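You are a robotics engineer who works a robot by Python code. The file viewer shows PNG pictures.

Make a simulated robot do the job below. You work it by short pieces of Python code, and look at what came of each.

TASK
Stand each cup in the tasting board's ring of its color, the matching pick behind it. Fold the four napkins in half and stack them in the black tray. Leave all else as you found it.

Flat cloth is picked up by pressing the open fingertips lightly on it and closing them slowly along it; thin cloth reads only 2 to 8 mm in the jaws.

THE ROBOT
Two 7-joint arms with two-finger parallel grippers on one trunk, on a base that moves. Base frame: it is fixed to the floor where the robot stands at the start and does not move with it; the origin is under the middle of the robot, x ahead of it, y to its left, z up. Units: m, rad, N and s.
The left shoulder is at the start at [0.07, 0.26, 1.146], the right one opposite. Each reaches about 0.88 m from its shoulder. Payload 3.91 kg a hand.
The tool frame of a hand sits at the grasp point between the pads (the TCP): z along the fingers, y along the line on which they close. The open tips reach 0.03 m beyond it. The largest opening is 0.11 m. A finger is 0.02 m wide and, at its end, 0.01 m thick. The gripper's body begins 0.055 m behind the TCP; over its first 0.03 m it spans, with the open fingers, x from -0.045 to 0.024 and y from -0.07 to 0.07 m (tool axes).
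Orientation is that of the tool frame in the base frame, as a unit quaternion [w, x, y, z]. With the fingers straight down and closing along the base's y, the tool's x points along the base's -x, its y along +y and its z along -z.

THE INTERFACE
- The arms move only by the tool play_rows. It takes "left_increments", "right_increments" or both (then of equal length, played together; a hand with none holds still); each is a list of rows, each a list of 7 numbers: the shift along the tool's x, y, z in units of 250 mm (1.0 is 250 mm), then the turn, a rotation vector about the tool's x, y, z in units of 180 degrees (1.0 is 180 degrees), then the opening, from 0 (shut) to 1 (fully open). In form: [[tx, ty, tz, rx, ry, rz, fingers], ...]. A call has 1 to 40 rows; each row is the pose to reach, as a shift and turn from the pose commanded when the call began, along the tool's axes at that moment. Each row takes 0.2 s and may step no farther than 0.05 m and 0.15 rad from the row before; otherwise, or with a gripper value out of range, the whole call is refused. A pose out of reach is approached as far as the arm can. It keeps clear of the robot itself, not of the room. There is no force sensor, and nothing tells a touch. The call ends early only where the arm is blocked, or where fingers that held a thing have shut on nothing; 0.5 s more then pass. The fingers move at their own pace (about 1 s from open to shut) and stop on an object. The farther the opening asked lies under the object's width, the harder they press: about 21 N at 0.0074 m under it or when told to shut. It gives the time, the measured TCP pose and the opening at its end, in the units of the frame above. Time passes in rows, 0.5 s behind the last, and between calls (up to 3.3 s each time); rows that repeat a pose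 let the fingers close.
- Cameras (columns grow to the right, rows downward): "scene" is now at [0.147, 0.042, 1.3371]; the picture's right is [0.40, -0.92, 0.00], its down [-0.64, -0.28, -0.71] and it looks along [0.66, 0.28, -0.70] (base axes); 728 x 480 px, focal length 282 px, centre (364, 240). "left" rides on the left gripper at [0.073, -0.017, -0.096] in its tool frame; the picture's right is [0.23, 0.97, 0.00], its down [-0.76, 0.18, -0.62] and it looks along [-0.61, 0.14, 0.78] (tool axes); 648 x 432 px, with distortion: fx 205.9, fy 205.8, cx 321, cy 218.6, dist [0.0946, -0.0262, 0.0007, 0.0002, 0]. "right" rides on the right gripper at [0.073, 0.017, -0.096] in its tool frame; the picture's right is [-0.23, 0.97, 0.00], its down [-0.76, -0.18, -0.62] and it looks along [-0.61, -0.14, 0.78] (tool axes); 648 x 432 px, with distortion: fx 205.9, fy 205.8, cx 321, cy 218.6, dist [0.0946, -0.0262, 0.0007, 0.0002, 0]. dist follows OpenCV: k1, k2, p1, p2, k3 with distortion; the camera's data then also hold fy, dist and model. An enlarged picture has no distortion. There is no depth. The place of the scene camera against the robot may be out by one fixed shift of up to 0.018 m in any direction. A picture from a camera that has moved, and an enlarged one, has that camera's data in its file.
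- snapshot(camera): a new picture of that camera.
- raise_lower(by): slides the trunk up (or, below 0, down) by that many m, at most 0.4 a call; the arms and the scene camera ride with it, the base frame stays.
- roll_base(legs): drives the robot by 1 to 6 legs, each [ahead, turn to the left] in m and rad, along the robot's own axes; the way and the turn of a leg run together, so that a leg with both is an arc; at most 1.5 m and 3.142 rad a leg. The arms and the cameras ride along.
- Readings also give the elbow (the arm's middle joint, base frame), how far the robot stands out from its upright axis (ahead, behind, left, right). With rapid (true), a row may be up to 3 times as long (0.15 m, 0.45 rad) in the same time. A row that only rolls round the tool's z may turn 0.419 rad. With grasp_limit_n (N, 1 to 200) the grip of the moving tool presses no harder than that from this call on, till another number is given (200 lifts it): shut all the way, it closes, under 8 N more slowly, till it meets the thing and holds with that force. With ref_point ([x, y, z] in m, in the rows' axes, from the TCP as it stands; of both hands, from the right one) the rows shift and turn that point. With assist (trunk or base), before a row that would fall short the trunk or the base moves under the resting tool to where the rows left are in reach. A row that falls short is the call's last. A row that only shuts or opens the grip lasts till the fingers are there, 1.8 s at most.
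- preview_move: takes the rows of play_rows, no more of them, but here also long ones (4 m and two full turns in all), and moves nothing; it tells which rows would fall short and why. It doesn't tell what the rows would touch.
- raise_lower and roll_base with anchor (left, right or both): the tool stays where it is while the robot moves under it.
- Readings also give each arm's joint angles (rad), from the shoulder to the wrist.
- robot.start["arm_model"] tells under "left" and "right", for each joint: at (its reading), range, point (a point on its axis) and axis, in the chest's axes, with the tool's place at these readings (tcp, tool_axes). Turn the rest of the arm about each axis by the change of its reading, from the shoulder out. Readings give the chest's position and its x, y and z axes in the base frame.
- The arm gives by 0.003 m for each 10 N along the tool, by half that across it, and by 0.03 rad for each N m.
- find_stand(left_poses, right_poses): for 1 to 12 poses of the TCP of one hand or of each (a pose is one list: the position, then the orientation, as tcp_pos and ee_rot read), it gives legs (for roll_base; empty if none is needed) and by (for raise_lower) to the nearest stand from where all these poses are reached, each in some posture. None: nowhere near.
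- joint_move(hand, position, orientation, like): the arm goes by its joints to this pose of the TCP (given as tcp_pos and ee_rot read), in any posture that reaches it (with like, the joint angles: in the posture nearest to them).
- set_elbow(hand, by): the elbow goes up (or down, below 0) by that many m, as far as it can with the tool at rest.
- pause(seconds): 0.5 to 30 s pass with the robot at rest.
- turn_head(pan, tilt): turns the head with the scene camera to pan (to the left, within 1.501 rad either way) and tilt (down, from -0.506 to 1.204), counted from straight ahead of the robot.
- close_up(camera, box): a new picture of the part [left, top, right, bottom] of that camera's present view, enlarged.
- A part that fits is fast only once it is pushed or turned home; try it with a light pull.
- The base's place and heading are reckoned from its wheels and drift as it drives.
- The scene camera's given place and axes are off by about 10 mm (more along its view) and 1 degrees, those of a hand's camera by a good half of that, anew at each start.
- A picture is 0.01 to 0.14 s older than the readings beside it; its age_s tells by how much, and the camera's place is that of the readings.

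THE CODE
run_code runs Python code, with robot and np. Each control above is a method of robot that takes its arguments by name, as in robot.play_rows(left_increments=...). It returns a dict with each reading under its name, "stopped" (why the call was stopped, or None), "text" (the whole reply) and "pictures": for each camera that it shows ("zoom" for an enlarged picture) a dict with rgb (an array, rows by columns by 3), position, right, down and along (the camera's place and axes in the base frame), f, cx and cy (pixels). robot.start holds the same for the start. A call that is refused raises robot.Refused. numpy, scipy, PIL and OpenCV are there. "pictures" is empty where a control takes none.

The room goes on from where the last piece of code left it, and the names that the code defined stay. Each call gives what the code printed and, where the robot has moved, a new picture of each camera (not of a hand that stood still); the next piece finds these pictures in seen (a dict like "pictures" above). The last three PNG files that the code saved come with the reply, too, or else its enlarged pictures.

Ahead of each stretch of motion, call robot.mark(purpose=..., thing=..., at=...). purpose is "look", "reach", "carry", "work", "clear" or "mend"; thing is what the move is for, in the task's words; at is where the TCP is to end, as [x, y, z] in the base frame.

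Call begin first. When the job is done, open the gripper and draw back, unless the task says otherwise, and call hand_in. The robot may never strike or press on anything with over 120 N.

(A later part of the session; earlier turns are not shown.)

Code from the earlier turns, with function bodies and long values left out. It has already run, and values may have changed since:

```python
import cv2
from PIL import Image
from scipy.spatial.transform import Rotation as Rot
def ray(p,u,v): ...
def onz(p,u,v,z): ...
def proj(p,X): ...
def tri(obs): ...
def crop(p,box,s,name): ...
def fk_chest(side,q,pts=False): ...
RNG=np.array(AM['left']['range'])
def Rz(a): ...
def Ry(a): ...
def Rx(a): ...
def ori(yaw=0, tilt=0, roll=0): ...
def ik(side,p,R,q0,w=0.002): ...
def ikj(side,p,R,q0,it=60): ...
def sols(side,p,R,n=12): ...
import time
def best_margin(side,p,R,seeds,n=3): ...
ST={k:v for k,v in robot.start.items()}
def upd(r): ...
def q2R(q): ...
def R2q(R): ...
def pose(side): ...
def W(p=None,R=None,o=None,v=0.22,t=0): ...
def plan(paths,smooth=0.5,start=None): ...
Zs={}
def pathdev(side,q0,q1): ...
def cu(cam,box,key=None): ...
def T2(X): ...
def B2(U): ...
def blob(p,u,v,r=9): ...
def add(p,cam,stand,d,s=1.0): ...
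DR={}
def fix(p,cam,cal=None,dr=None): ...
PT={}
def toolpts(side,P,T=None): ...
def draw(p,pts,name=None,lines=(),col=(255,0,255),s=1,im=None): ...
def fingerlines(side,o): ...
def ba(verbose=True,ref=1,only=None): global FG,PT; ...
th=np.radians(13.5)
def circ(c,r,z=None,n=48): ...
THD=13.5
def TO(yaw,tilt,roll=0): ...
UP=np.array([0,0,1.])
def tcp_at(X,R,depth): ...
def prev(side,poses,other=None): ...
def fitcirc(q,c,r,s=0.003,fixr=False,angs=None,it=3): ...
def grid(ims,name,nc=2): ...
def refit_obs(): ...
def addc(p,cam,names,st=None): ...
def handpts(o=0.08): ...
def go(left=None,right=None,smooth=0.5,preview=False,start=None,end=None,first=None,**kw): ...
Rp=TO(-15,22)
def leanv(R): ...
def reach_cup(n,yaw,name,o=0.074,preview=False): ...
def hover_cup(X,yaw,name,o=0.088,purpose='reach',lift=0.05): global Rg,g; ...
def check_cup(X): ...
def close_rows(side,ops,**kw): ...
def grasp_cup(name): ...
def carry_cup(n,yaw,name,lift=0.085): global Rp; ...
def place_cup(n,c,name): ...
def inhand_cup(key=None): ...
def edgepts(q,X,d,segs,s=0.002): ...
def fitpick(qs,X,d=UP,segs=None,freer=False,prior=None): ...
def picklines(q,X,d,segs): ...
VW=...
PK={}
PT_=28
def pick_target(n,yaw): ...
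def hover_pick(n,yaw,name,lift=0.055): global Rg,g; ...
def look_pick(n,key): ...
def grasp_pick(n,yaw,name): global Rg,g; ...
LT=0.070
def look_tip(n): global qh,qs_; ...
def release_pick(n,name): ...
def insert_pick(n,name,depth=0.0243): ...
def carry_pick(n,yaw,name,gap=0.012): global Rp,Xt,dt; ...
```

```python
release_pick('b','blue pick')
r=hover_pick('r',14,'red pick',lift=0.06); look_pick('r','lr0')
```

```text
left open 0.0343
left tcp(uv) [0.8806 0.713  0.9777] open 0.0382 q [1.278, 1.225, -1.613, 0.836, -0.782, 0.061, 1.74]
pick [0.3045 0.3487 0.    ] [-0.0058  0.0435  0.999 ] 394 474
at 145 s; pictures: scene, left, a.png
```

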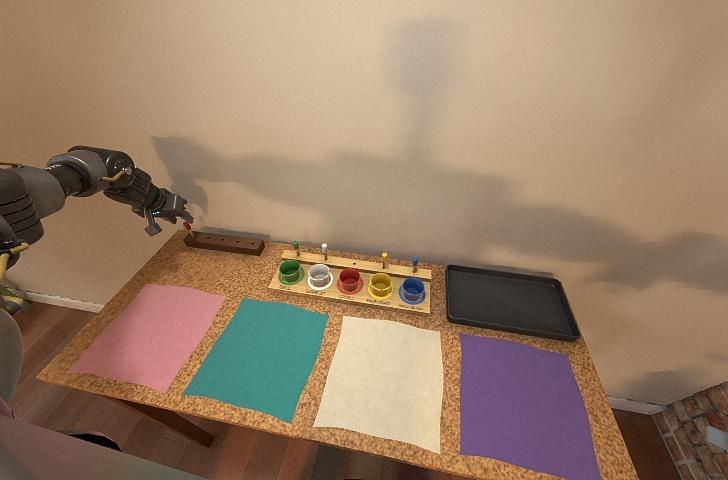

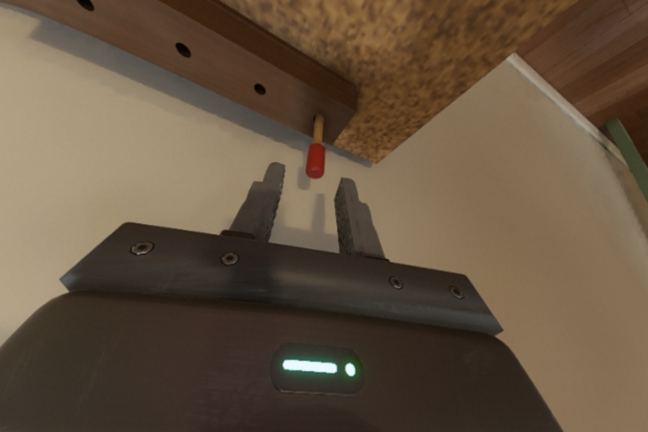

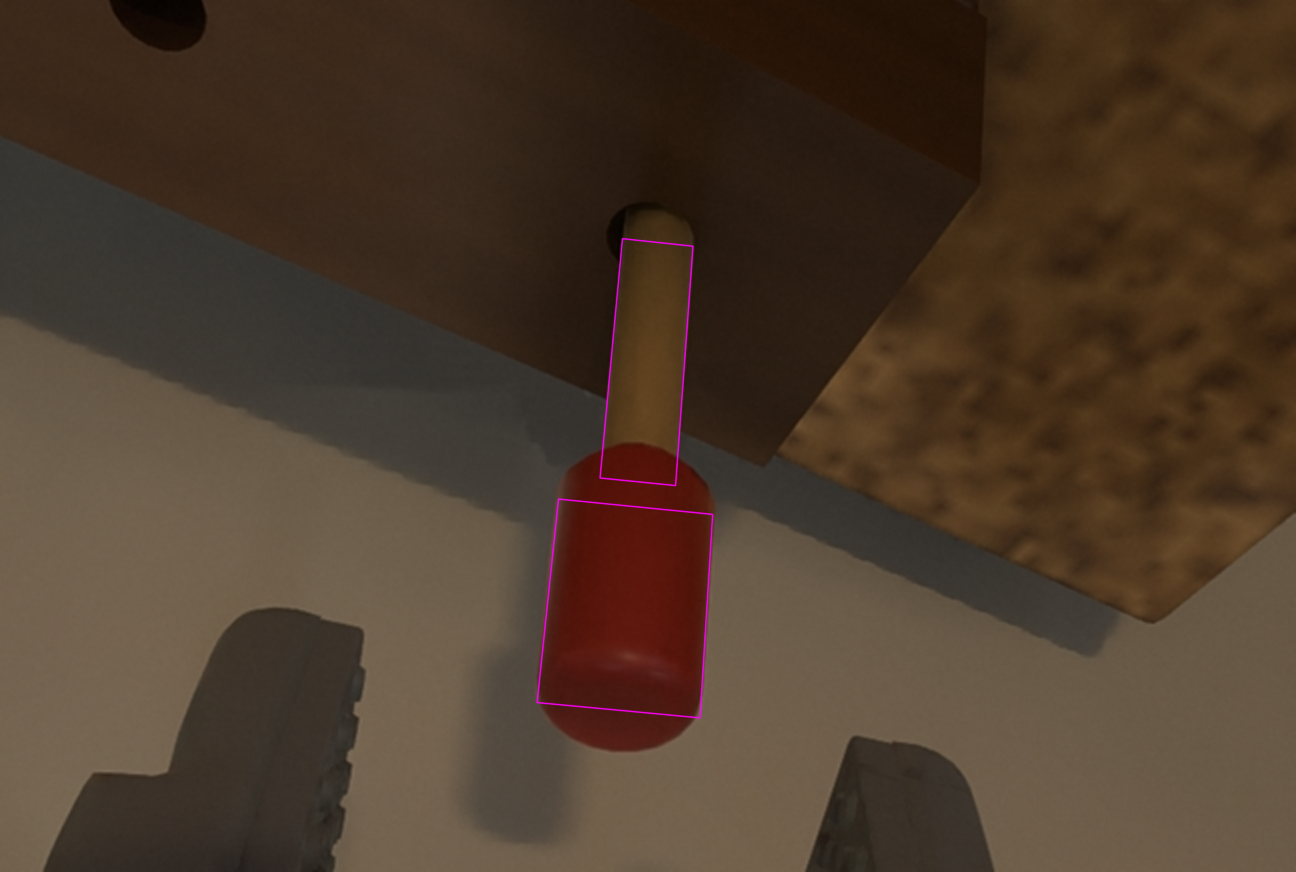

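```python
S20=dict(seen)
cu('scene',[55,270,250,399],'nP');cu('scene',[160,288,370,427],'nT');cu('scene',[265,305,500,460],'nC');cu('scene',[400,320,640,478],'nV')
grasp_pick('r',14,'red pick')
if 0.012<ST['left_opening']<0.016: carry_pick('r',-12,'red pick')
grid([Zs[k]['rgb'] for k in('nP','nT','nC','nV')],'b.png')
```

```text
left tcp(uv) [0.8939 0.7145 0.9391] open 0.0322 q [1.187, 1.105, -1.621, 0.616, -0.7, 0.171, 1.71]
err [ 0.3901 -0.8877 -0.1442]
left open 0.0143
left tcp(uv) [0.8665 0.1868 0.9818] open 0.0143 q [1.374, 0.656, -1.602, 1.606, -1.105, -0.557, 2.428]
at 154 s; pictures: scene, left, a.png, b.png
```

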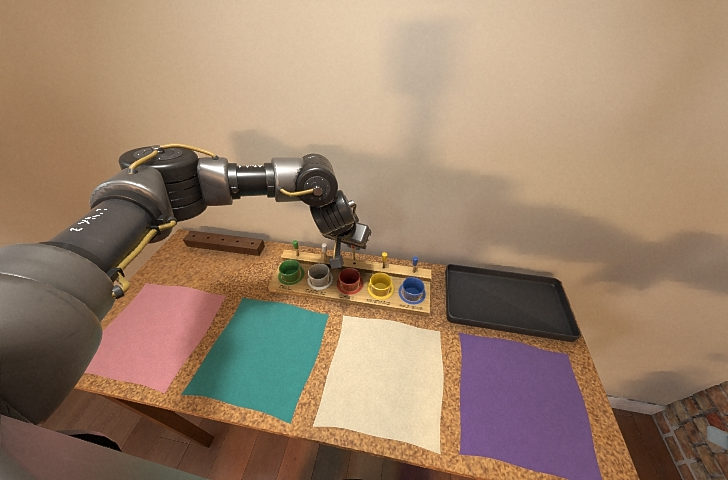

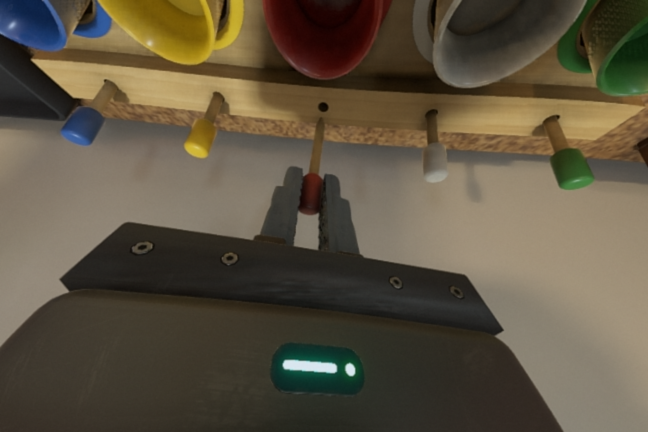

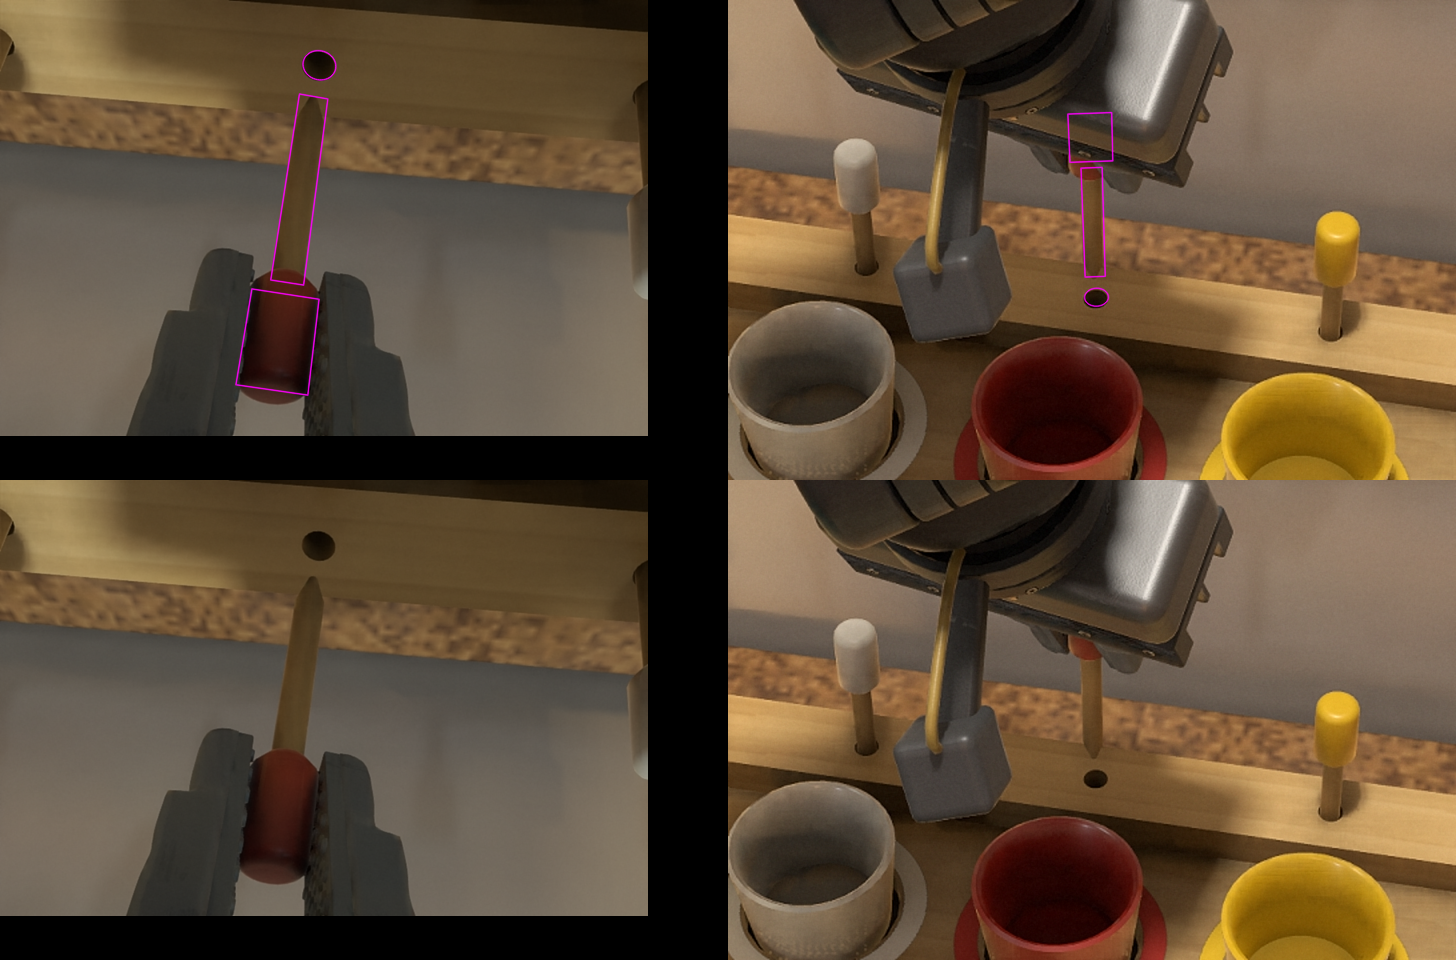

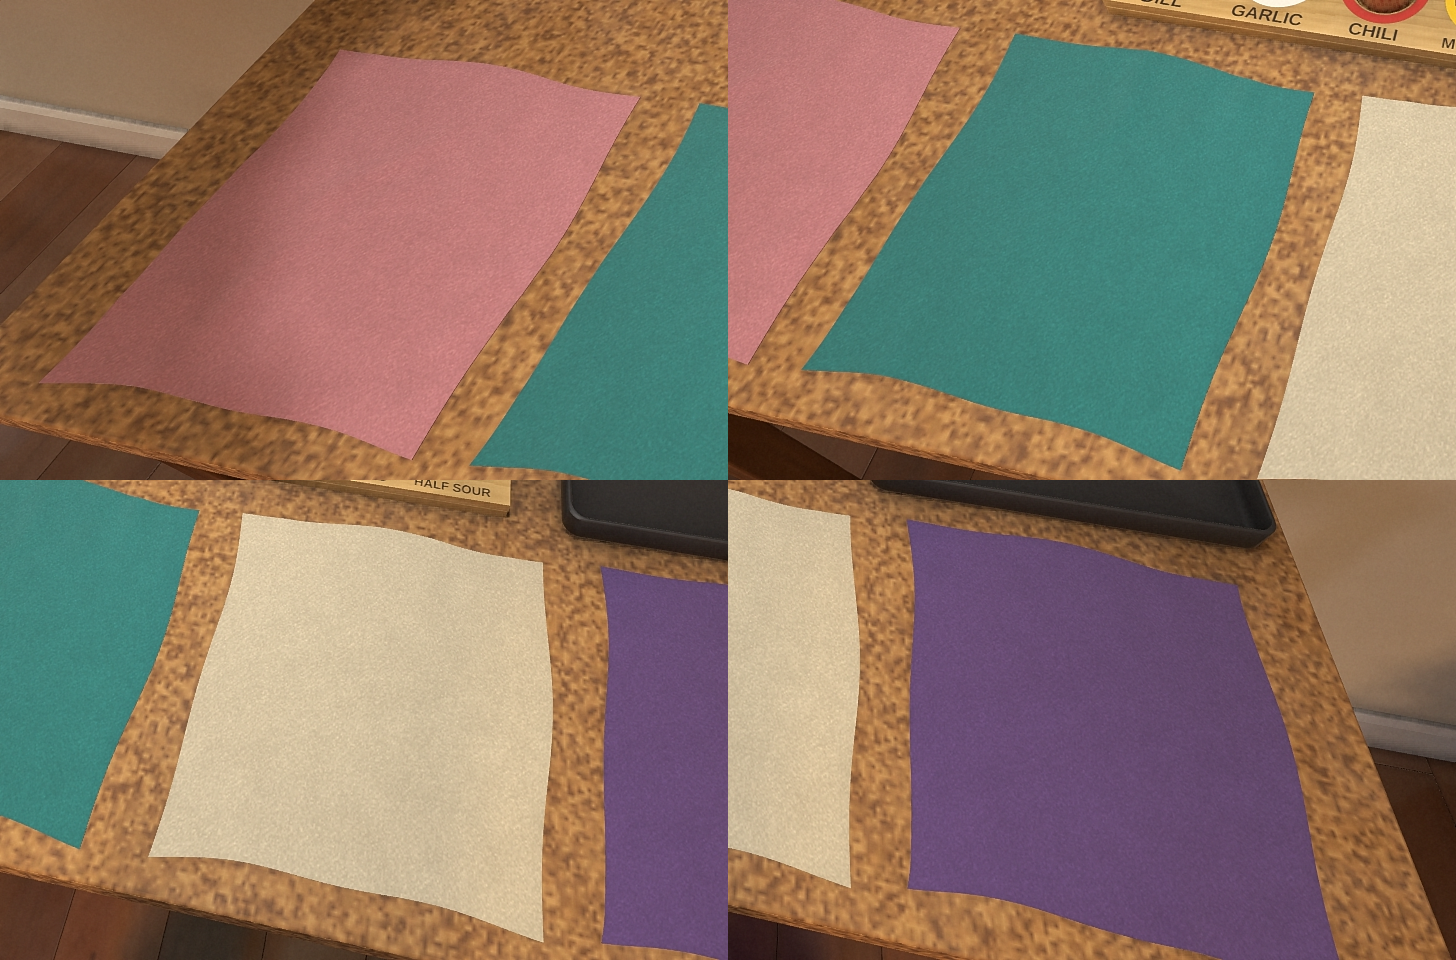

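```python
insert_pick('r','red pick')
def topview(qs,ur,vr,z=0.851,ppm=1000,gridstep=0.05,name=None):
    us=np.arange(ur[1],ur[0],-1/ppm); vs=np.arange(vr[1],vr[0],-1/ppm); Vv,Uu=np.meshgrid(vs,us); c,s=np.cos(th),np.sin(th)
    X=np.c_[(c*Uu-s*Vv).ravel(),(s*Uu+c*Vv).ravel(),np.full(Uu.size,z)]; im=np.zeros(Uu.shape+(3,),np.uint8)
    for q in qs:
        uv=proj(q,X).reshape(Uu.shape+(2,)).astype(np.float32); H,Wd=q['rgb'].shape[:2]
        dep=((X-q['position'])@q['along']).reshape(Uu.shape); lat=np.linalg.norm(X-q['position'],axis=1).reshape(Uu.shape)
        ok=(uv[...,0]>0)&(uv[...,0]<Wd-1)&(uv[...,1]>0)&(uv[...,1]<H-1)&(dep>0.42*lat)
        im[ok]=cv2.remap(q['rgb'],uv[...,0],uv[...,1],cv2.INTER_CUBIC)[ok]
    raw=im.copy()
    if gridstep:
        for u in np.arange(np.ceil(ur[0]/gridstep),ur[1]/gridstep)*gridstep:
            y=int(round((ur[1]-u)*ppm)); im[min(y,im.shape[0]-1),::4]=255; cv2.putText(im,f'{u:.2f}',(2,y-2),0,0.4,(255,255,0),1)
        for v in np.arange(np.ceil(vr[0]/gridstep),vr[1]/gridstep)*gridstep:
            x=int(round((vr[1]-v)*ppm)); im[::4,min(x,im.shape[1]-1)]=255; cv2.putText(im,f'{v:.2f}',(x+2,12),0,0.4,(255,255,0),1)
    if name: Image.fromarray(im).save(name)
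    return im,raw
topview([fix(S20['scene'],'scene')]+[fix(Zs[k],'scene') for k in('s3c','nP','nT','nC','nV')],(0.40,0.98),(-0.45,0.87),name='b.png');
q=fix(Zs['s3c'],'scene');q2=fix(Zs['r3a'],'right');q3=fix(Zs['l11b'],'left');q4=fix(Zs['l3b'],'left')
grid([Zs['l11b']['rgb'],Zs['r3a']['rgb']],'c.png')
```

```text
to hole [  1.7016   0.1643 -13.1727] [-0.0006  0.0012  0.0005]
left tcp(uv) [0.8692 0.1867 0.9449] open 0.0143 q [1.304, 0.642, -1.614, 1.539, -1.005, -0.579, 2.344]
err [ 0.9666 -0.1879  0.5727]
at 155 s; pictures: scene, left, a.png, b.png, c.png
```

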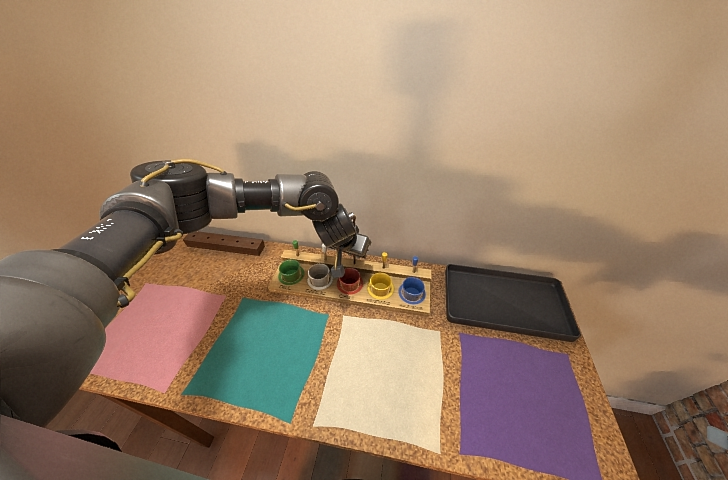

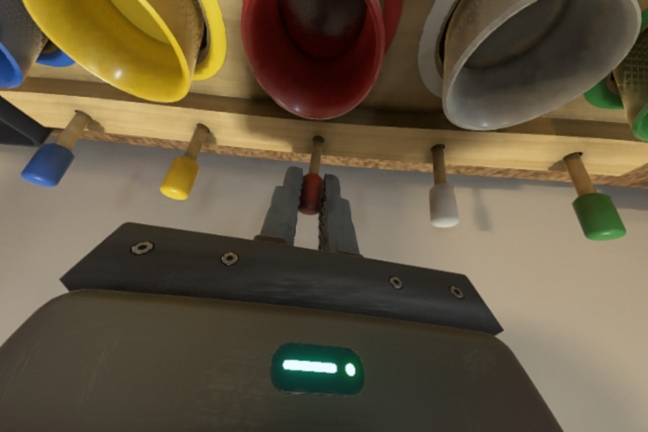

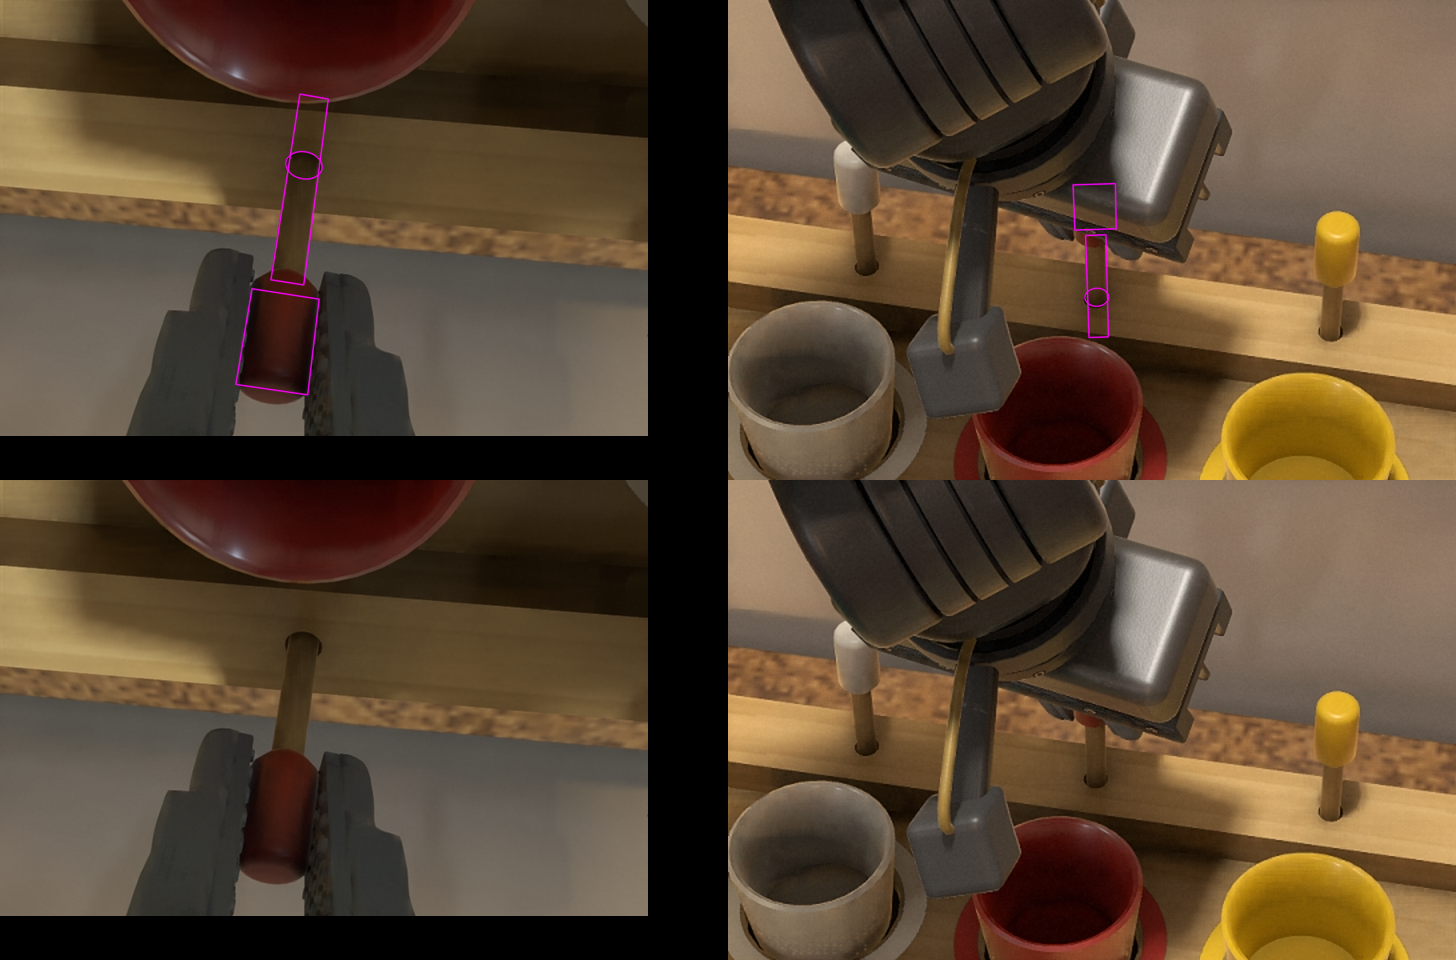

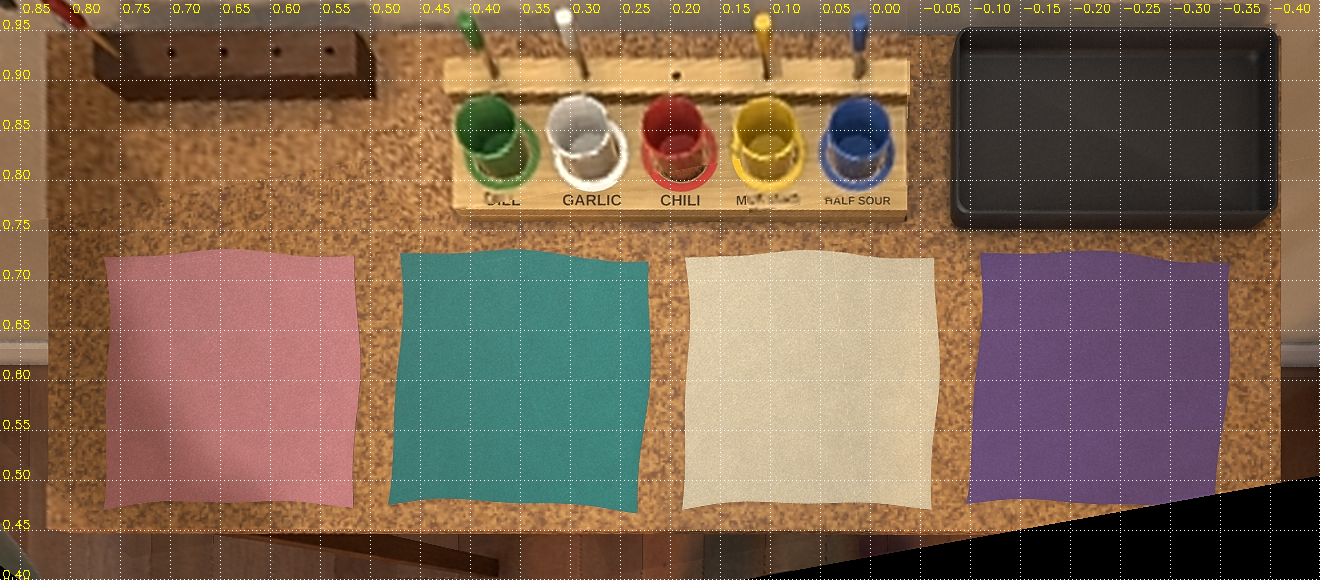

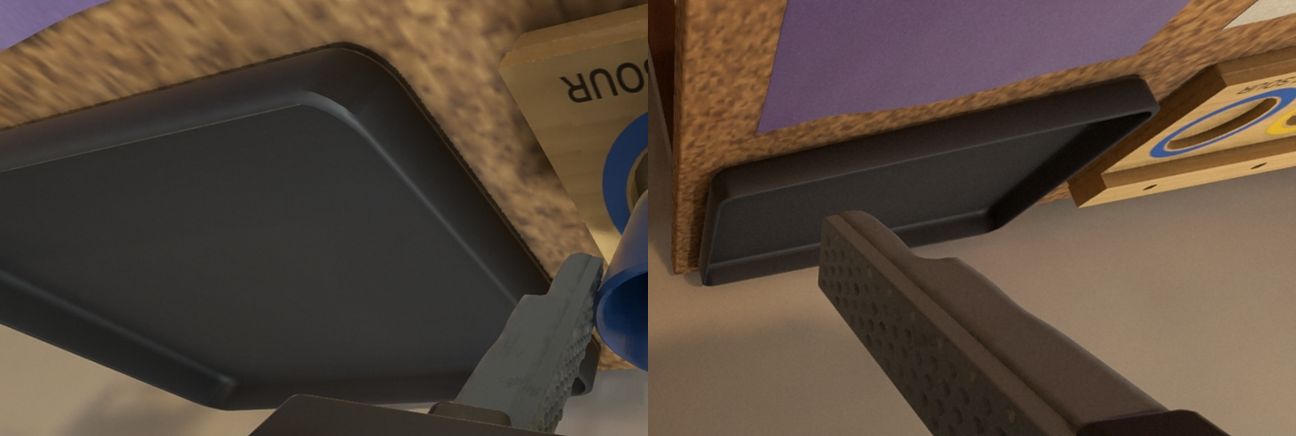

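```python
qs=fix(Zs['s3c'],'scene');qr=fix(Zs['r3a'],'right');ql=fix(Zs['l11b'],'left');q0s=fix(Zs['s2c'],'scene',None,DR[0])
for z in (0.870,0.875,0.880):
    print(z,'near rim',[T2(onz(q,u,v,z))[:2] for q,u,v in [(qs,110,333),(qs,600,409),(ql,250,103),(ql,20,165),(qr,100,193),(qr,450,115)]])
    print(z,'far rim',[T2(onz(q,u,v,z))[:2] for q,u,v in [(qs,110,108),(qs,520,164),(qr,100,279)]],'left',[T2(onz(q,u,v,z))[:2] for q,u,v in [(qs,77,300),(qs,76,130),(ql,400,175),(ql,500,295)]],'right',[T2(onz(q,u,v,z))[:2] for q,u,v in [(qs,563,190),(qs,636,385),(ql,100,352)]])
def PO(side,lean=0,fwd=0,yaw=0):
    # jaws close across the fold line; lean>0: fingers point inward; fwd>0: fingers point ahead; yaw of the napkin against the table
    sg=1 if side=='left' else -1
    return Rz(np.radians(THD+yaw))@Ry(-np.radians(fwd))@ori(-90*sg,lean)
def tochest(stand,P,R):
    ub,vb,hd,zc=stand; Rb=Rz(np.radians(THD+hd)); return Rb.T@(np.array(P)-B2([ub,vb,zc])),Rb.T@R
seedsN=[np.array(a) for a in ([1.3,0.6,-1.6,1.6,-1.0,-0.5,0.9],[0.9,0.2,-1.2,1.6,-0.5,-1.2,0.0],[0.3,0.2,-0.6,1.7,0.3,-1.6,-1.0],[1.5,0.1,-2.0,1.4,-0.9,-0.2,1.2])]
def marg(side,stand,tip,R):
    p,Rc=tochest(stand,B2(tip)-R[:,2]*0.03,R); b=(-1,None)
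    for q0 in seedsN:
        q,e=ikj(side,p,Rc,q0,25)
        if e<1e-3:
            for _ in range(6):   # push away from limits in the null space
                T,RR,P,A=fk_chest(side,q,True); J=np.r_[np.cross(A,T-P).T,A.T]; n=np.linalg.svd(J)[2][-1]
                gq=np.exp(-5*(q-RNG[:,0]))-np.exp(-5*(RNG[:,1]-q)); st=np.clip(n@gq*0.6,-0.2,0.2)
                q2,e=ikj(side,p,Rc,q+n*st,8)
                if e<1e-3: q=q2
            m=np.minimum(q-RNG[:,0],RNG[:,1]-q).min()
            if m>b[0]: b=(round(float(m),2),q.round(2))
    return b
t0=time.time()
for stand in [(0.187,0.074,-13.2,1.326),(0.187,0.074,-20,1.326),(0.187,0.074,-20,1.25),(0.22,0.06,-20,1.326)]:
  for ll,lr in ((0,0),(20,0),(20,-15)):
    o=[]
    for side,v,ln in (('left',-0.152,ll),('right',-0.322,lr)):
        o.append([marg(side,stand,t,PO(side,ln,30))[0] for t in ((0.90,v,0.975),(0.805,v,0.862))])
    print(stand,ll,lr,o)
print(time.time()-t0)
```

```text
0.87 near rim [array([ 0.7571, -0.0993]), array([ 0.7576, -0.3683]), array([ 0.7537, -0.1185]), array([ 0.7558, -0.2338]), array([ 0.7649, -0.3611]), array([ 0.7618, -0.1122])]
0.87 far rim [array([ 0.9354, -0.1081]), array([ 0.9343, -0.3741]), array([ 0.9531, -0.3305])] left [array([ 0.7763, -0.0808]), array([ 0.9111, -0.0843]), array([ 0.7838, -0.0907]), array([ 0.847 , -0.0942])] right [array([ 0.9166, -0.3956]), array([ 0.7769, -0.3935]), array([ 0.8615, -0.3953])]
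0.875 near rim [array([ 0.7539, -0.098 ]), array([ 0.7544, -0.3649]), array([ 0.7519, -0.1123]), array([ 0.754 , -0.2235]), array([ 0.7564, -0.3635]), array([ 0.7534, -0.1207])]
0.875 far rim [array([ 0.9308, -0.1068]), array([ 0.9298, -0.3707]), array([ 0.94  , -0.3337])] left [array([ 0.773 , -0.0797]), array([ 0.9067, -0.0832]), array([ 0.7809, -0.0855]), array([ 0.8419, -0.0889])] right [array([ 0.9122, -0.392 ]), array([ 0.7736, -0.3899]), array([ 0.8558, -0.3791])]
0.88 near rim [array([ 0.7507, -0.0967]), array([ 0.7512, -0.3615]), array([ 0.7502, -0.1062]), array([ 0.7521, -0.2132]), array([ 0.7478, -0.366 ]), array([ 0.7449, -0.1292])]
0.88 far rim [array([ 0.9262, -0.1054]), array([ 0.9252, -0.3672]), array([ 0.9269, -0.3369])] left [array([ 0.7696, -0.0785]), array([ 0.9023, -0.082 ]), array([ 0.7781, -0.0804]), array([ 0.8367, -0.0836])] right [array([ 0.9078, -0.3884]), array([ 0.7702, -0.3863]), array([ 0.8502, -0.3628])]
(0.187, 0.074, -13.2, 1.326) 0 0 [[-1, 0.12], [0.59, 0.78]]
(0.187, 0.074, -13.2, 1.326) 20 0 [[0.29, 0.35], [0.59, 0.78]]
(0.187, 0.074, -13.2, 1.326) 20 -15 [[0.29, 0.35], [0.54, 0.63]]
(0.187, 0.074, -20, 1.326) 0 0 [[0.24, 0.28], [0.46, 0.75]]
(0.187, 0.074, -20, 1.326) 20 0 [[0.51, 0.52], [0.46, 0.75]]
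(0.187, 0.074, -20, 1.326) 20 -15 [[0.51, 0.52], [0.43, 0.65]]
(0.187, 0.074, -20, 1.25) 0 0 [[0.21, 0.25], [0.5, 0.62]]
(0.187, 0.074, -20, 1.25) 20 0 [[0.49, 0.51], [0.5, 0.62]]
(0.187, 0.074, -20, 1.25) 20 -15 [[0.49, 0.51], [0.43, 0.53]]
(0.22, 0.06, -20, 1.326) 0 0 [[0.27, 0.32], [0.58, 0.76]]
(0.22, 0.06, -20, 1.326) 20 0 [[0.54, 0.56], [0.58, 0.76]]
(0.22, 0.06, -20, 1.326) 20 -15 [[0.54, 0.56], [0.5, 0.63]]
0.7315211296081543
at 155 s; pictures: none, as the robot has not moved
```

```python
NV={'purple':-0.228,'cream':0.062,'teal':0.351,'pink':0.642}
def test(n,stand,ll=0,lr=0):
    o=[]
    for side,v,ln in (('left',NV[n]+0.085,ll),('right',NV[n]-0.085,lr)):
        o.append([marg(side,stand,(0.598,v,0.851),PO(side,ln,0))[0],marg(side,stand,(0.62,v,1.02),PO(side,ln,20))[0]])
    print(n,stand,ll,lr,o)
for zc in (1.326,):
    for hd in (-13,-20,-30): test('purple',(0.187,0.074,hd,zc)); test('purple',(0.187,0.074,hd,zc),15,0)
    for hd in (-20,-13,0): test('cream',(0.187,0.074,hd,zc)); test('cream',(0.187,0.074,hd,zc),0,15)
    for hd in (0,10,20,30): test('teal',(0.187,0.074,hd,zc)); test('teal',(0.187,0.074,hd,zc),0,15)
    for hd in (35,45,55): test('pink',(0.187,0.074,hd,1.2),-20,25)
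    for vb in (0.2,0.27):
        for hd in (25,40,55): test('pink',(0.21,vb,hd,zc),0,10)
```

```text
purple (0.187, 0.074, -13, 1.326) 0 0 [[0.05, -1], [0.46, 0.36]]
purple (0.187, 0.074, -13, 1.326) 15 0 [[0.28, 0.16], [0.46, 0.36]]
purple (0.187, 0.074, -20, 1.326) 0 0 [[0.18, 0.07], [0.46, 0.46]]
purple (0.187, 0.074, -20, 1.326) 15 0 [[0.4, 0.25], [0.46, 0.46]]
purple (0.187, 0.074, -30, 1.326) 0 0 [[0.36, 0.22], [0.45, 0.51]]
purple (0.187, 0.074, -30, 1.326) 15 0 [[0.5, 0.35], [0.45, 0.51]]
cream (0.187, 0.074, -20, 1.326) 0 0 [[0.39, -1], [0.22, 0.22]]
cream (0.187, 0.074, -20, 1.326) 0 15 [[0.39, -1], [0.42, 0.47]]
cream (0.187, 0.074, -13, 1.326) 0 0 [[0.39, -1], [0.34, 0.3]]
cream (0.187, 0.074, -13, 1.326) 0 15 [[0.39, -1], [0.55, 0.37]]
cream (0.187, 0.074, 0, 1.326) 0 0 [[0.39, 0.27], [0.4, 0.22]]
cream (0.187, 0.074, 0, 1.326) 0 15 [[0.39, 0.27], [0.58, 0.15]]
teal (0.187, 0.074, 0, 1.326) 0 0 [[0.46, 0.13], [-1, -1]]
teal (0.187, 0.074, 0, 1.326) 0 15 [[0.46, 0.13], [0.09, 0.05]]
teal (0.187, 0.074, 10, 1.326) 0 0 [[0.45, 0.28], [0.05, -1]]
teal (0.187, 0.074, 10, 1.326) 0 15 [[0.45, 0.28], [0.29, 0.16]]
teal (0.187, 0.074, 20, 1.326) 0 0 [[0.45, 0.45], [0.24, 0.11]]
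teal (0.187, 0.074, 20, 1.326) 0 15 [[0.45, 0.45], [0.46, 0.29]]
teal (0.187, 0.074, 30, 1.326) 0 0 [[0.44, 0.5], [0.37, 0.25]]
teal (0.187, 0.074, 30, 1.326) 0 15 [[0.44, 0.5], [0.51, 0.36]]
pink (0.187, 0.074, 35, 1.2) -20 25 [[0.29, 0.39], [0.18, 0.11]]
pink (0.187, 0.074, 45, 1.2) -20 25 [[0.35, 0.43], [0.44, 0.33]]
pink (0.187, 0.074, 55, 1.2) -20 25 [[-1, 0.22], [0.49, 0.35]]
pink (0.21, 0.2, 25, 1.326) 0 10 [[0.46, 0.53], [-1, -1]]
pink (0.21, 0.2, 40, 1.326) 0 10 [[0.4, 0.54], [0.39, 0.23]]
pink (0.21, 0.2, 55, 1.326) 0 10 [[-1, 0.37], [0.44, 0.28]]
pink (0.21, 0.27, 25, 1.326) 0 10 [[0.47, 0.5], [0.25, 0.1]]
pink (0.21, 0.27, 40, 1.326) 0 10 [[0.44, 0.56], [0.43, 0.31]]
pink (0.21, 0.27, 55, 1.326) 0 10 [[0.05, 0.36], [0.44, 0.09]]
at 155 s; pictures: none, as the robot has not moved
```

```python
TOFF=np.zeros(3); th0=th
def B2(U):
    c,s=np.cos(th),np.sin(th); return np.array([c*U[0]-s*U[1]+TOFF[0],s*U[0]+c*U[1]+TOFF[1],U[2]])
def T2(X):
    c,s=np.cos(th),np.sin(th); X=np.array(X)-TOFF; return np.array([c*X[0]+s*X[1],-s*X[0]+c*X[1],X[2]])
def BV(U): return Rz(th)@np.array(U,float)
def topview(qs,ur,vr,z=0.851,ppm=1000,gridstep=0.05,name=None):
    us=ur[1]-np.arange(int(round((ur[1]-ur[0])*ppm)))/ppm; vs=vr[1]-np.arange(int(round((vr[1]-vr[0])*ppm)))/ppm; Vv,Uu=np.meshgrid(vs,us); c,s=np.cos(th),np.sin(th)
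    X=np.c_[(c*Uu-s*Vv).ravel()+TOFF[0],(s*Uu+c*Vv).ravel()+TOFF[1],np.full(Uu.size,z)]; im=np.zeros(Uu.shape+(3,),np.uint8)
    for q in qs:
        uv=proj(q,X).reshape(Uu.shape+(2,)).astype(np.float32); H,Wd=q['rgb'].shape[:2]
        dep=((X-q['position'])@q['along']).reshape(Uu.shape); lat=np.linalg.norm(X-q['position'],axis=1).reshape(Uu.shape)
        ok=(uv[...,0]>0)&(uv[...,0]<Wd-1)&(uv[...,1]>0)&(uv[...,1]<H-1)&(dep>0.42*lat)
        im[ok]=cv2.remap(q['rgb'],uv[...,0],uv[...,1],cv2.INTER_CUBIC)[ok]
    raw=im.copy()
    if gridstep:
        for u in np.arange(np.ceil(ur[0]/gridstep),ur[1]/gridstep)*gridstep:
            y=int(round((ur[1]-u)*ppm)); im[min(y,im.shape[0]-1),::4]=255; cv2.putText(im,f'{u:.2f}',(2,y-2),0,0.4,(255,255,0),1)
        for v in np.arange(np.ceil(vr[0]/gridstep),vr[1]/gridstep)*gridstep:
            x=int(round((vr[1]-v)*ppm)); im[::4,min(x,im.shape[1]-1)]=255; cv2.putText(im,f'{v:.2f}',(x+2,12),0,0.4,(255,255,0),1)
    if name: Image.fromarray(im).save(name)
    return im,raw
UR,VR=(0.40,0.98),(-0.45,0.87)
_,REF=topview([fix(Zs[k],'scene') for k in('s3a','s3b','s3c','nP','nT','nC','nV')],UR,VR,z=0.850)
def px(u,v): return int(round((VR[1]-v)*1000)),int(round((UR[1]-u)*1000))
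NAP={}
lab=cv2.GaussianBlur(cv2.cvtColor(REF,cv2.COLOR_RGB2LAB).astype(np.float32),(0,0),1.0)
for n,vc in NV.items():
    x,y=px(0.6,vc); c0=lab[y-40:y+40,x-40:x+40].reshape(-1,3).mean(0); ck=lab[px(0.74,vc)[1]-4:px(0.74,vc)[1]+4,x-60:x+60].reshape(-1,3).mean(0)
    w=np.array([0.25 if n=='cream' else 0.05,1,1]); m=(np.linalg.norm((lab-c0)*w,axis=2)<np.linalg.norm((lab-ck)*w,axis=2))&(REF.sum(2)>0)
    m[:,:x-142]=0;m[:,x+142:]=0;m[:y-140]=0;m[y+145:]=0
    m=cv2.morphologyEx(m.astype(np.uint8),cv2.MORPH_OPEN,np.ones((3,3))); k,L=cv2.connectedComponents(m); m=L==L[y,x]
    yy,xx=np.nonzero(m); U=UR[1]-yy/1000; V=VR[1]-xx/1000
    cs={k_:np.array([U[i],V[i]]) for k_,i in dict(FL=(U+V).argmax(),FR=(U-V).argmax(),NL=(V-U).argmax(),NR=(-U-V).argmax()).items()}
    print(n,cs,'centre',U.mean().round(4),V.mean().round(4),'area',m.sum())
    for dv in(0.09,-0.09):
        s=np.abs(V-V.mean()-dv)<0.01; print('   ',dv,U[s].min(),U[s].max(),U[s].mean().round(4))
    NAP[n]=dict(c=cs,U=U,V=V)
Image.fromarray(REF).save('a.png')
for hd in (-18,-22,-26):
    for ll in (10,15):
        st=(0.187,0.074,hd,1.326)
        print(hd,ll,[[marg(s,st,t,PO(s,ln,f))[0] for t,f in (((0.598,v,0.851),0),((0.66,v,1.02),20),((0.90,v,0.975),30),((0.80,v,0.866),30))] for s,v,ln in (('left',-0.142,ll),('right',-0.322,5))])
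```

```text
purple {'FL': array([ 0.728, -0.112]), 'FR': array([ 0.718, -0.358]), 'NL': array([ 0.478, -0.097]), 'NR': array([ 0.488, -0.345])} centre 0.6025 -0.2293 area 61271
    0.09 0.481 0.727 0.6044
    -0.09 0.482 0.718 0.6008
cream {'FL': array([0.723, 0.185]), 'FR': array([ 0.723, -0.062]), 'NL': array([0.472, 0.188]), 'NR': array([ 0.472, -0.06 ])} centre 0.6015 0.0596 area 62156
    0.09 0.477 0.724 0.601
    -0.09 0.474 0.722 0.5986
teal {'FL': array([0.727, 0.47 ]), 'FR': array([0.719, 0.224]), 'NL': array([0.477, 0.482]), 'NR': array([0.468, 0.234])} centre 0.6018 0.3493 area 62193
    0.09 0.481 0.727 0.6044
    -0.09 0.47 0.721 0.5956
pink {'FL': array([0.723, 0.767]), 'FR': array([0.724, 0.518]), 'NL': array([0.472, 0.767]), 'NR': array([0.474, 0.518])} centre 0.6024 0.6396 area 62429
    0.09 0.476 0.725 0.6012
    -0.09 0.476 0.724 0.6004
-18 10 [[0.31, 0.22, 0.32, 0.37], [0.5, 0.53, 0.56, 0.79]]
-18 15 [[0.38, 0.3, 0.41, 0.44], [0.5, 0.53, 0.56, 0.79]]
-22 10 [[0.37, 0.29, 0.41, 0.45], [0.49, 0.55, 0.37, 0.73]]
-22 15 [[0.44, 0.36, 0.49, 0.53], [0.49, 0.55, 0.37, 0.73]]
-26 10 [[0.44, 0.35, 0.48, 0.51], [0.49, 0.56, 0.16, 0.6]]
-26 15 [[0.5, 0.38, 0.57, 0.57], [0.49, 0.56, 0.16, 0.6]]
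at 155 s; pictures: a.png
```

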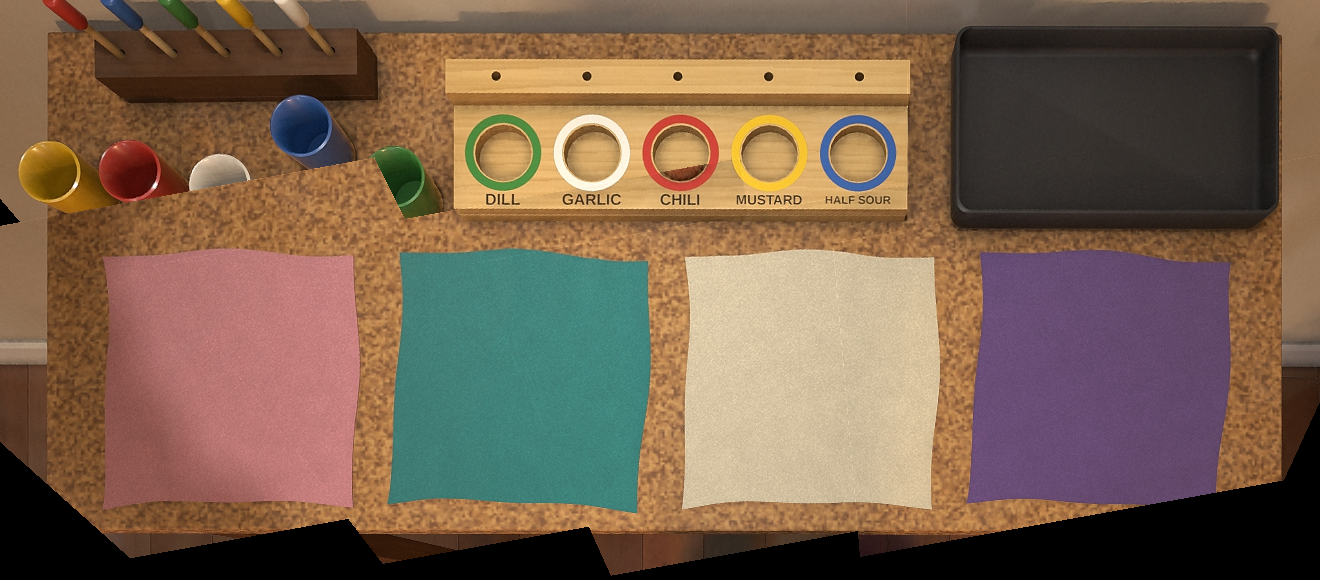

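```python
NC={'purple':(0.6005,-0.2285,-2.7),'cream':(0.5995,0.061,-0.6),'teal':(0.600,0.350,-2.7),'pink':(0.600,0.641,-0.1)}
HS=0.09; LEAN={'left':12,'right':8}; SG={'left':1,'right':-1}
TRAY=(0.841,-0.2355)
def hp_(side,u,v,z,yaw=0,fwd=0,lean=None):
    # pose of the TCP for which the middle of the fingertips' end is at the hand's place on the fold line with centre (u,v,z)
    R=PO(side,LEAN[side] if lean is None else lean,fwd,yaw); a=np.radians(yaw)
    tip=B2([u-np.sin(a)*HS*SG[side],v+np.cos(a)*HS*SG[side],z]); return tip-R[:,2]*0.03,R
def seq(side,n):
    u,v,yw=NC[n]
    return [hp_(side,u,v,0.90,yw),hp_(side,u,v,0.852,yw),hp_(side,u+0.02,v,1.02,yw,15),hp_(side,0.76,TRAY[1],1.03,0,30),hp_(side,0.905,TRAY[1],0.98,0,30),hp_(side,0.80,TRAY[1],0.866,0,30),hp_(side,0.76,TRAY[1],0.93,0,30)]
P,R=pose('left'); PR,RR_=pose('right')
pre={'left':[(P+UP*0.06,R)],'right':[(PR,RR_)]}
prev('left',pre['left']+seq('left','purple'),('right',pre['right']+seq('right','purple')))
prev('left',pre['left']+seq('left','cream'),('right',pre['right']+seq('right','cream')))
```

```text
every row is in reach
every row is in reach
at 155 s; pictures: scene
```

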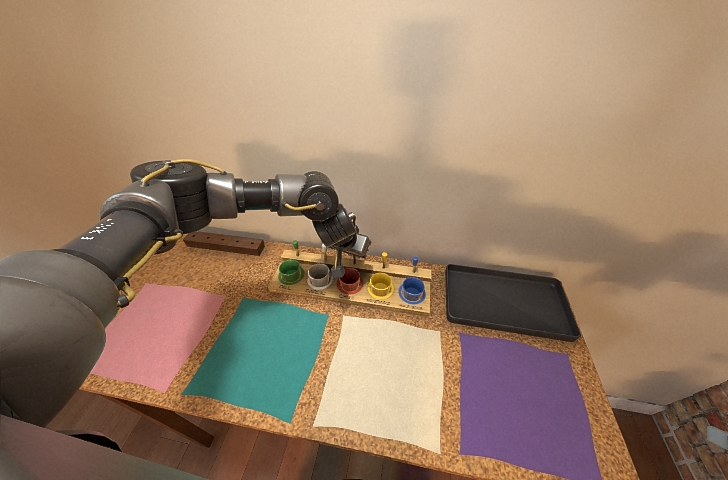

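```python
release_pick('r','red pick')
O0=0.046
def both(f): return dict(left=f('left'),right=f('right'))
def HW(side,u,v,z,yaw=0,fwd=0,o=None,v_=0.2,t=0,lean=None):
    p,R=hp_(side,u,v,z,yaw,fwd,lean); return W(p,R,o,v_,t)
u,v,yw=NC['purple']; P,R=pose('left'); PR,RR_=pose('right')
mid=lambda z:(hp_('left',u,v,z,yw)[0]+hp_('right',u,v,z,yw)[0])/2
robot.mark(purpose='reach',thing='purple napkin',at=hp_('left',u,v,0.852,yw)[0].tolist())
L=[W(P+UP*0.05,v=0.11),W(P+UP*0.06+BV([-0.03,-0.015,0]),v=0.16),HW('left',u+0.01,v+0.015,0.925,yw,o=O0),HW('left',u,v,0.880,yw,v_=0.09)]
Rr=[W(PR),W(PR),HW('right',u,v-0.015,0.925,yw,o=O0),HW('right',u,v,0.880,yw,v_=0.09)]
r=go(left=L,right=Rr)
print(r['text'])
```

```text
left open 0.0343
left tcp(uv) [ 0.6031 -0.1316  0.9094] open 0.0463 q [1.309, -0.124, -1.768, 1.382, -1.141, -0.253, 1.649]
right tcp(uv) [ 0.5958 -0.3223  0.9102] open 0.046 q [1.274, 0.749, -1.635, 1.67, -1.236, -0.131, 0.686]
t: 160.9
left_tcp_pos: [0.6172, 0.0128, 0.9094]
left_ee_rot: [0.084, 0.635, 0.765, -0.066]
left_opening: 0.0463
left_joint angles: [1.309, -0.124, -1.768, 1.382, -1.141, -0.253, 1.649]
left_elbow: [0.593, 0.296, 1.223]
right_tcp_pos: [0.6546, -0.1743, 0.9102]
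right_ee_rot: [-0.043, 0.769, -0.635, -0.055]
right_opening: 0.046
right_joint angles: [1.274, 0.749, -1.635, 1.67, -1.236, -0.131, 0.686]
right_elbow: [0.516, -0.382, 1.236]
left joints allow a turn about the tool's z of: [5.061, -1.571]
right joints allow a turn about the tool's z of: [2.269, -3.84]
trunk travel left (down, up): [-0.836, 0.104]
robot x, y, heading: [0.1625, 0.1142, -0.01]
stands out: [0.57, 0.28, 0.32, 0.57]
chest position: [0.1644, 0.1153, 1.3251]
chest axes: [[1.0, -0.0058, 0.0], [0.0058, 1.0, 0.0], [0.0, 0.0, 1.0]]
head pan, tilt: [0.407, 0.775]
at 161 s; pictures: scene, right, left, a.png
```

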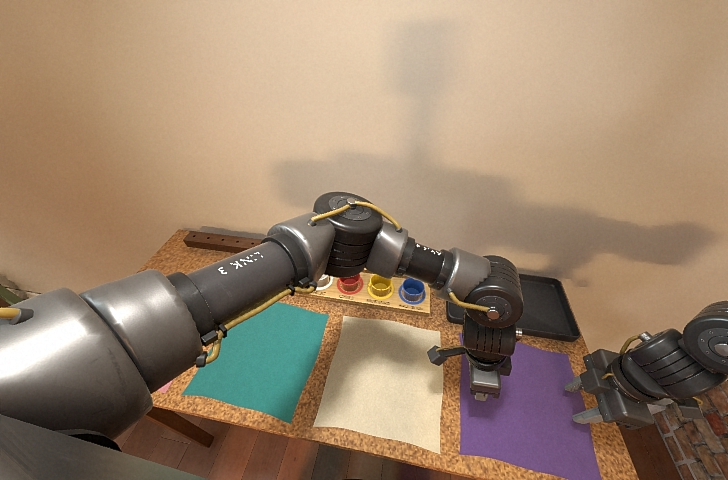

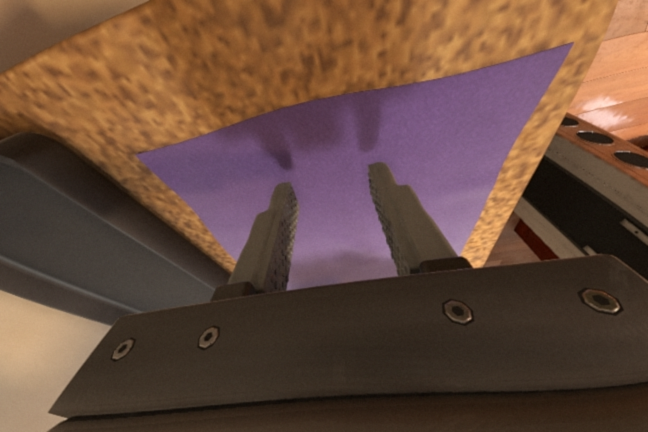

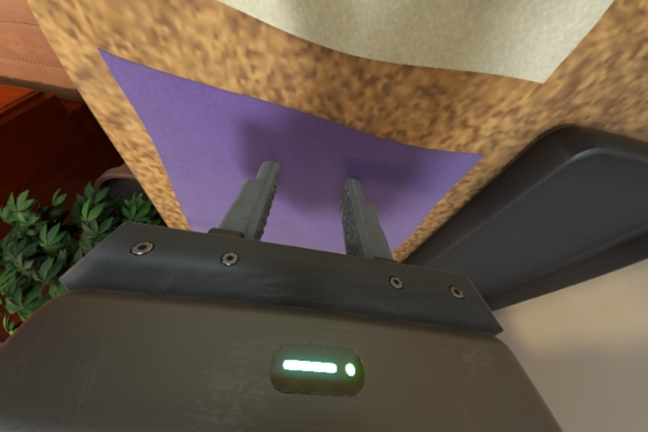

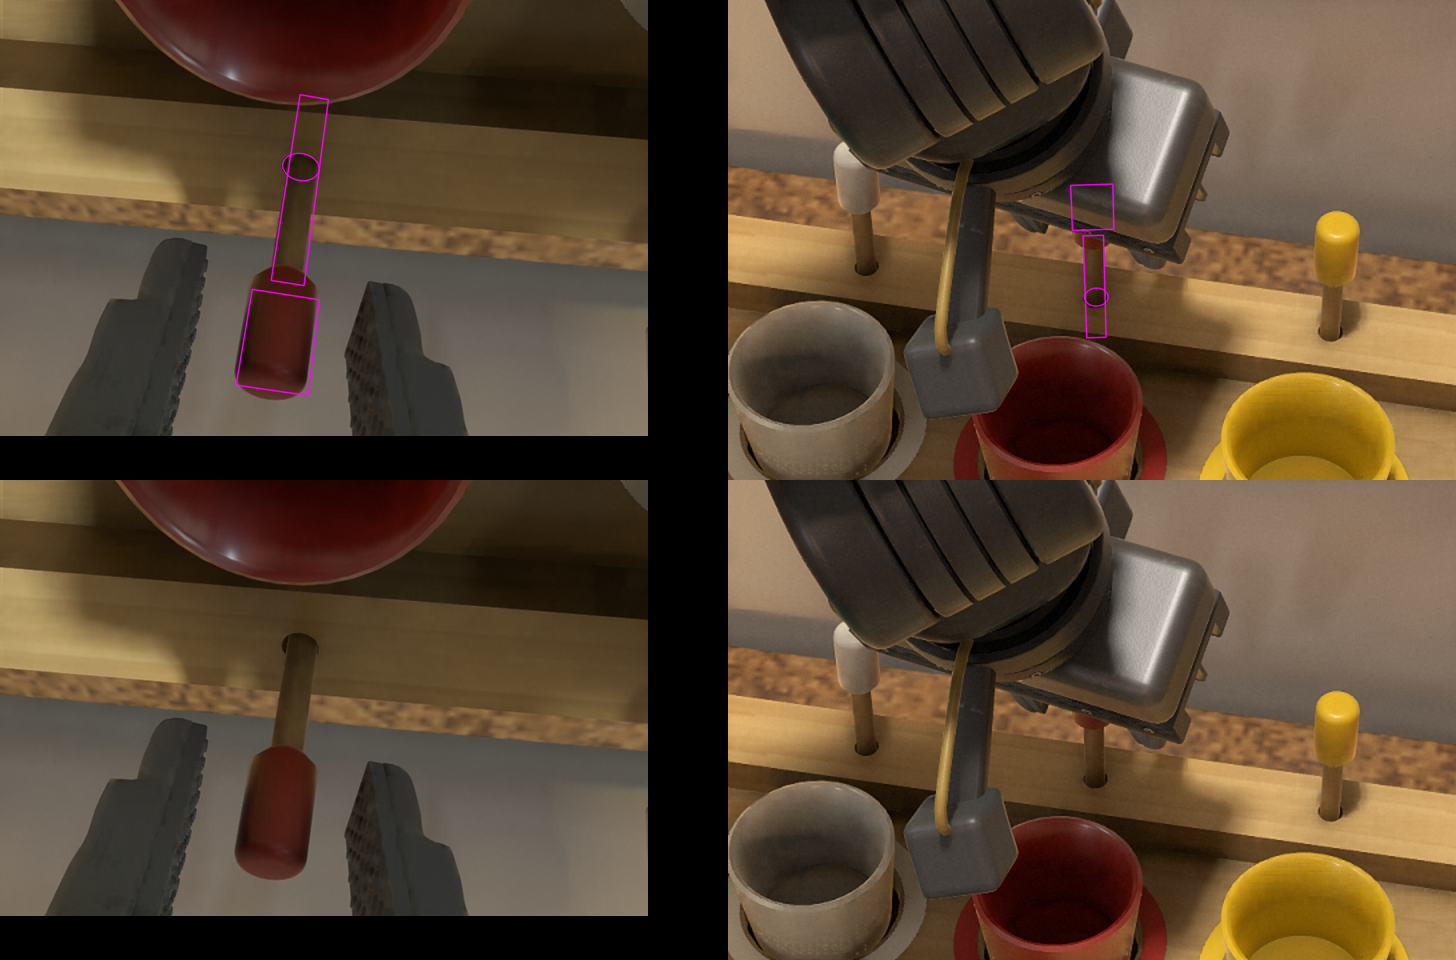

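```python
S21=dict(seen)
ql,qr=fix(seen['left'],'left'),fix(seen['right'],'right')
for z in (0.849,0.851,0.853):
    a=[T2(onz(q,u_,v_,z))[:2] for q,u_,v_ in [(ql,99.5,47.5),(ql,482,155),(qr,573,42.5),(qr,135,154)]]
    print(z,a,np.linalg.norm(a[0]-a[1]),np.linalg.norm(a[2]-a[3]))
print(NAP['purple']['c'])
ims=[]
for q in (ql,qr):
    ims.append(topview([q],(0.44,0.80),(-0.42,-0.04),ppm=1500)[0])
grid(ims,'a.png')
```

```text
0.849 [array([ 0.4788, -0.0959]), array([ 0.7289, -0.1113]), array([ 0.4637, -0.3453]), array([ 0.7185, -0.3594])] 0.25057440498598427 0.2551986472322501
0.851 [array([ 0.4805, -0.0951]), array([ 0.7271, -0.1103]), array([ 0.4654, -0.3461]), array([ 0.7165, -0.36  ])] 0.24711776746568212 0.25142832987006136
0.853 [array([ 0.4821, -0.0943]), array([ 0.7253, -0.1093]), array([ 0.4672, -0.3469]), array([ 0.7144, -0.3606])] 0.2436611299453798 0.24765801250787278
{'FL': array([ 0.728, -0.112]), 'FR': array([ 0.718, -0.358]), 'NL': array([ 0.478, -0.097]), 'NR': array([ 0.488, -0.345])}
at 161 s; pictures: a.png
```

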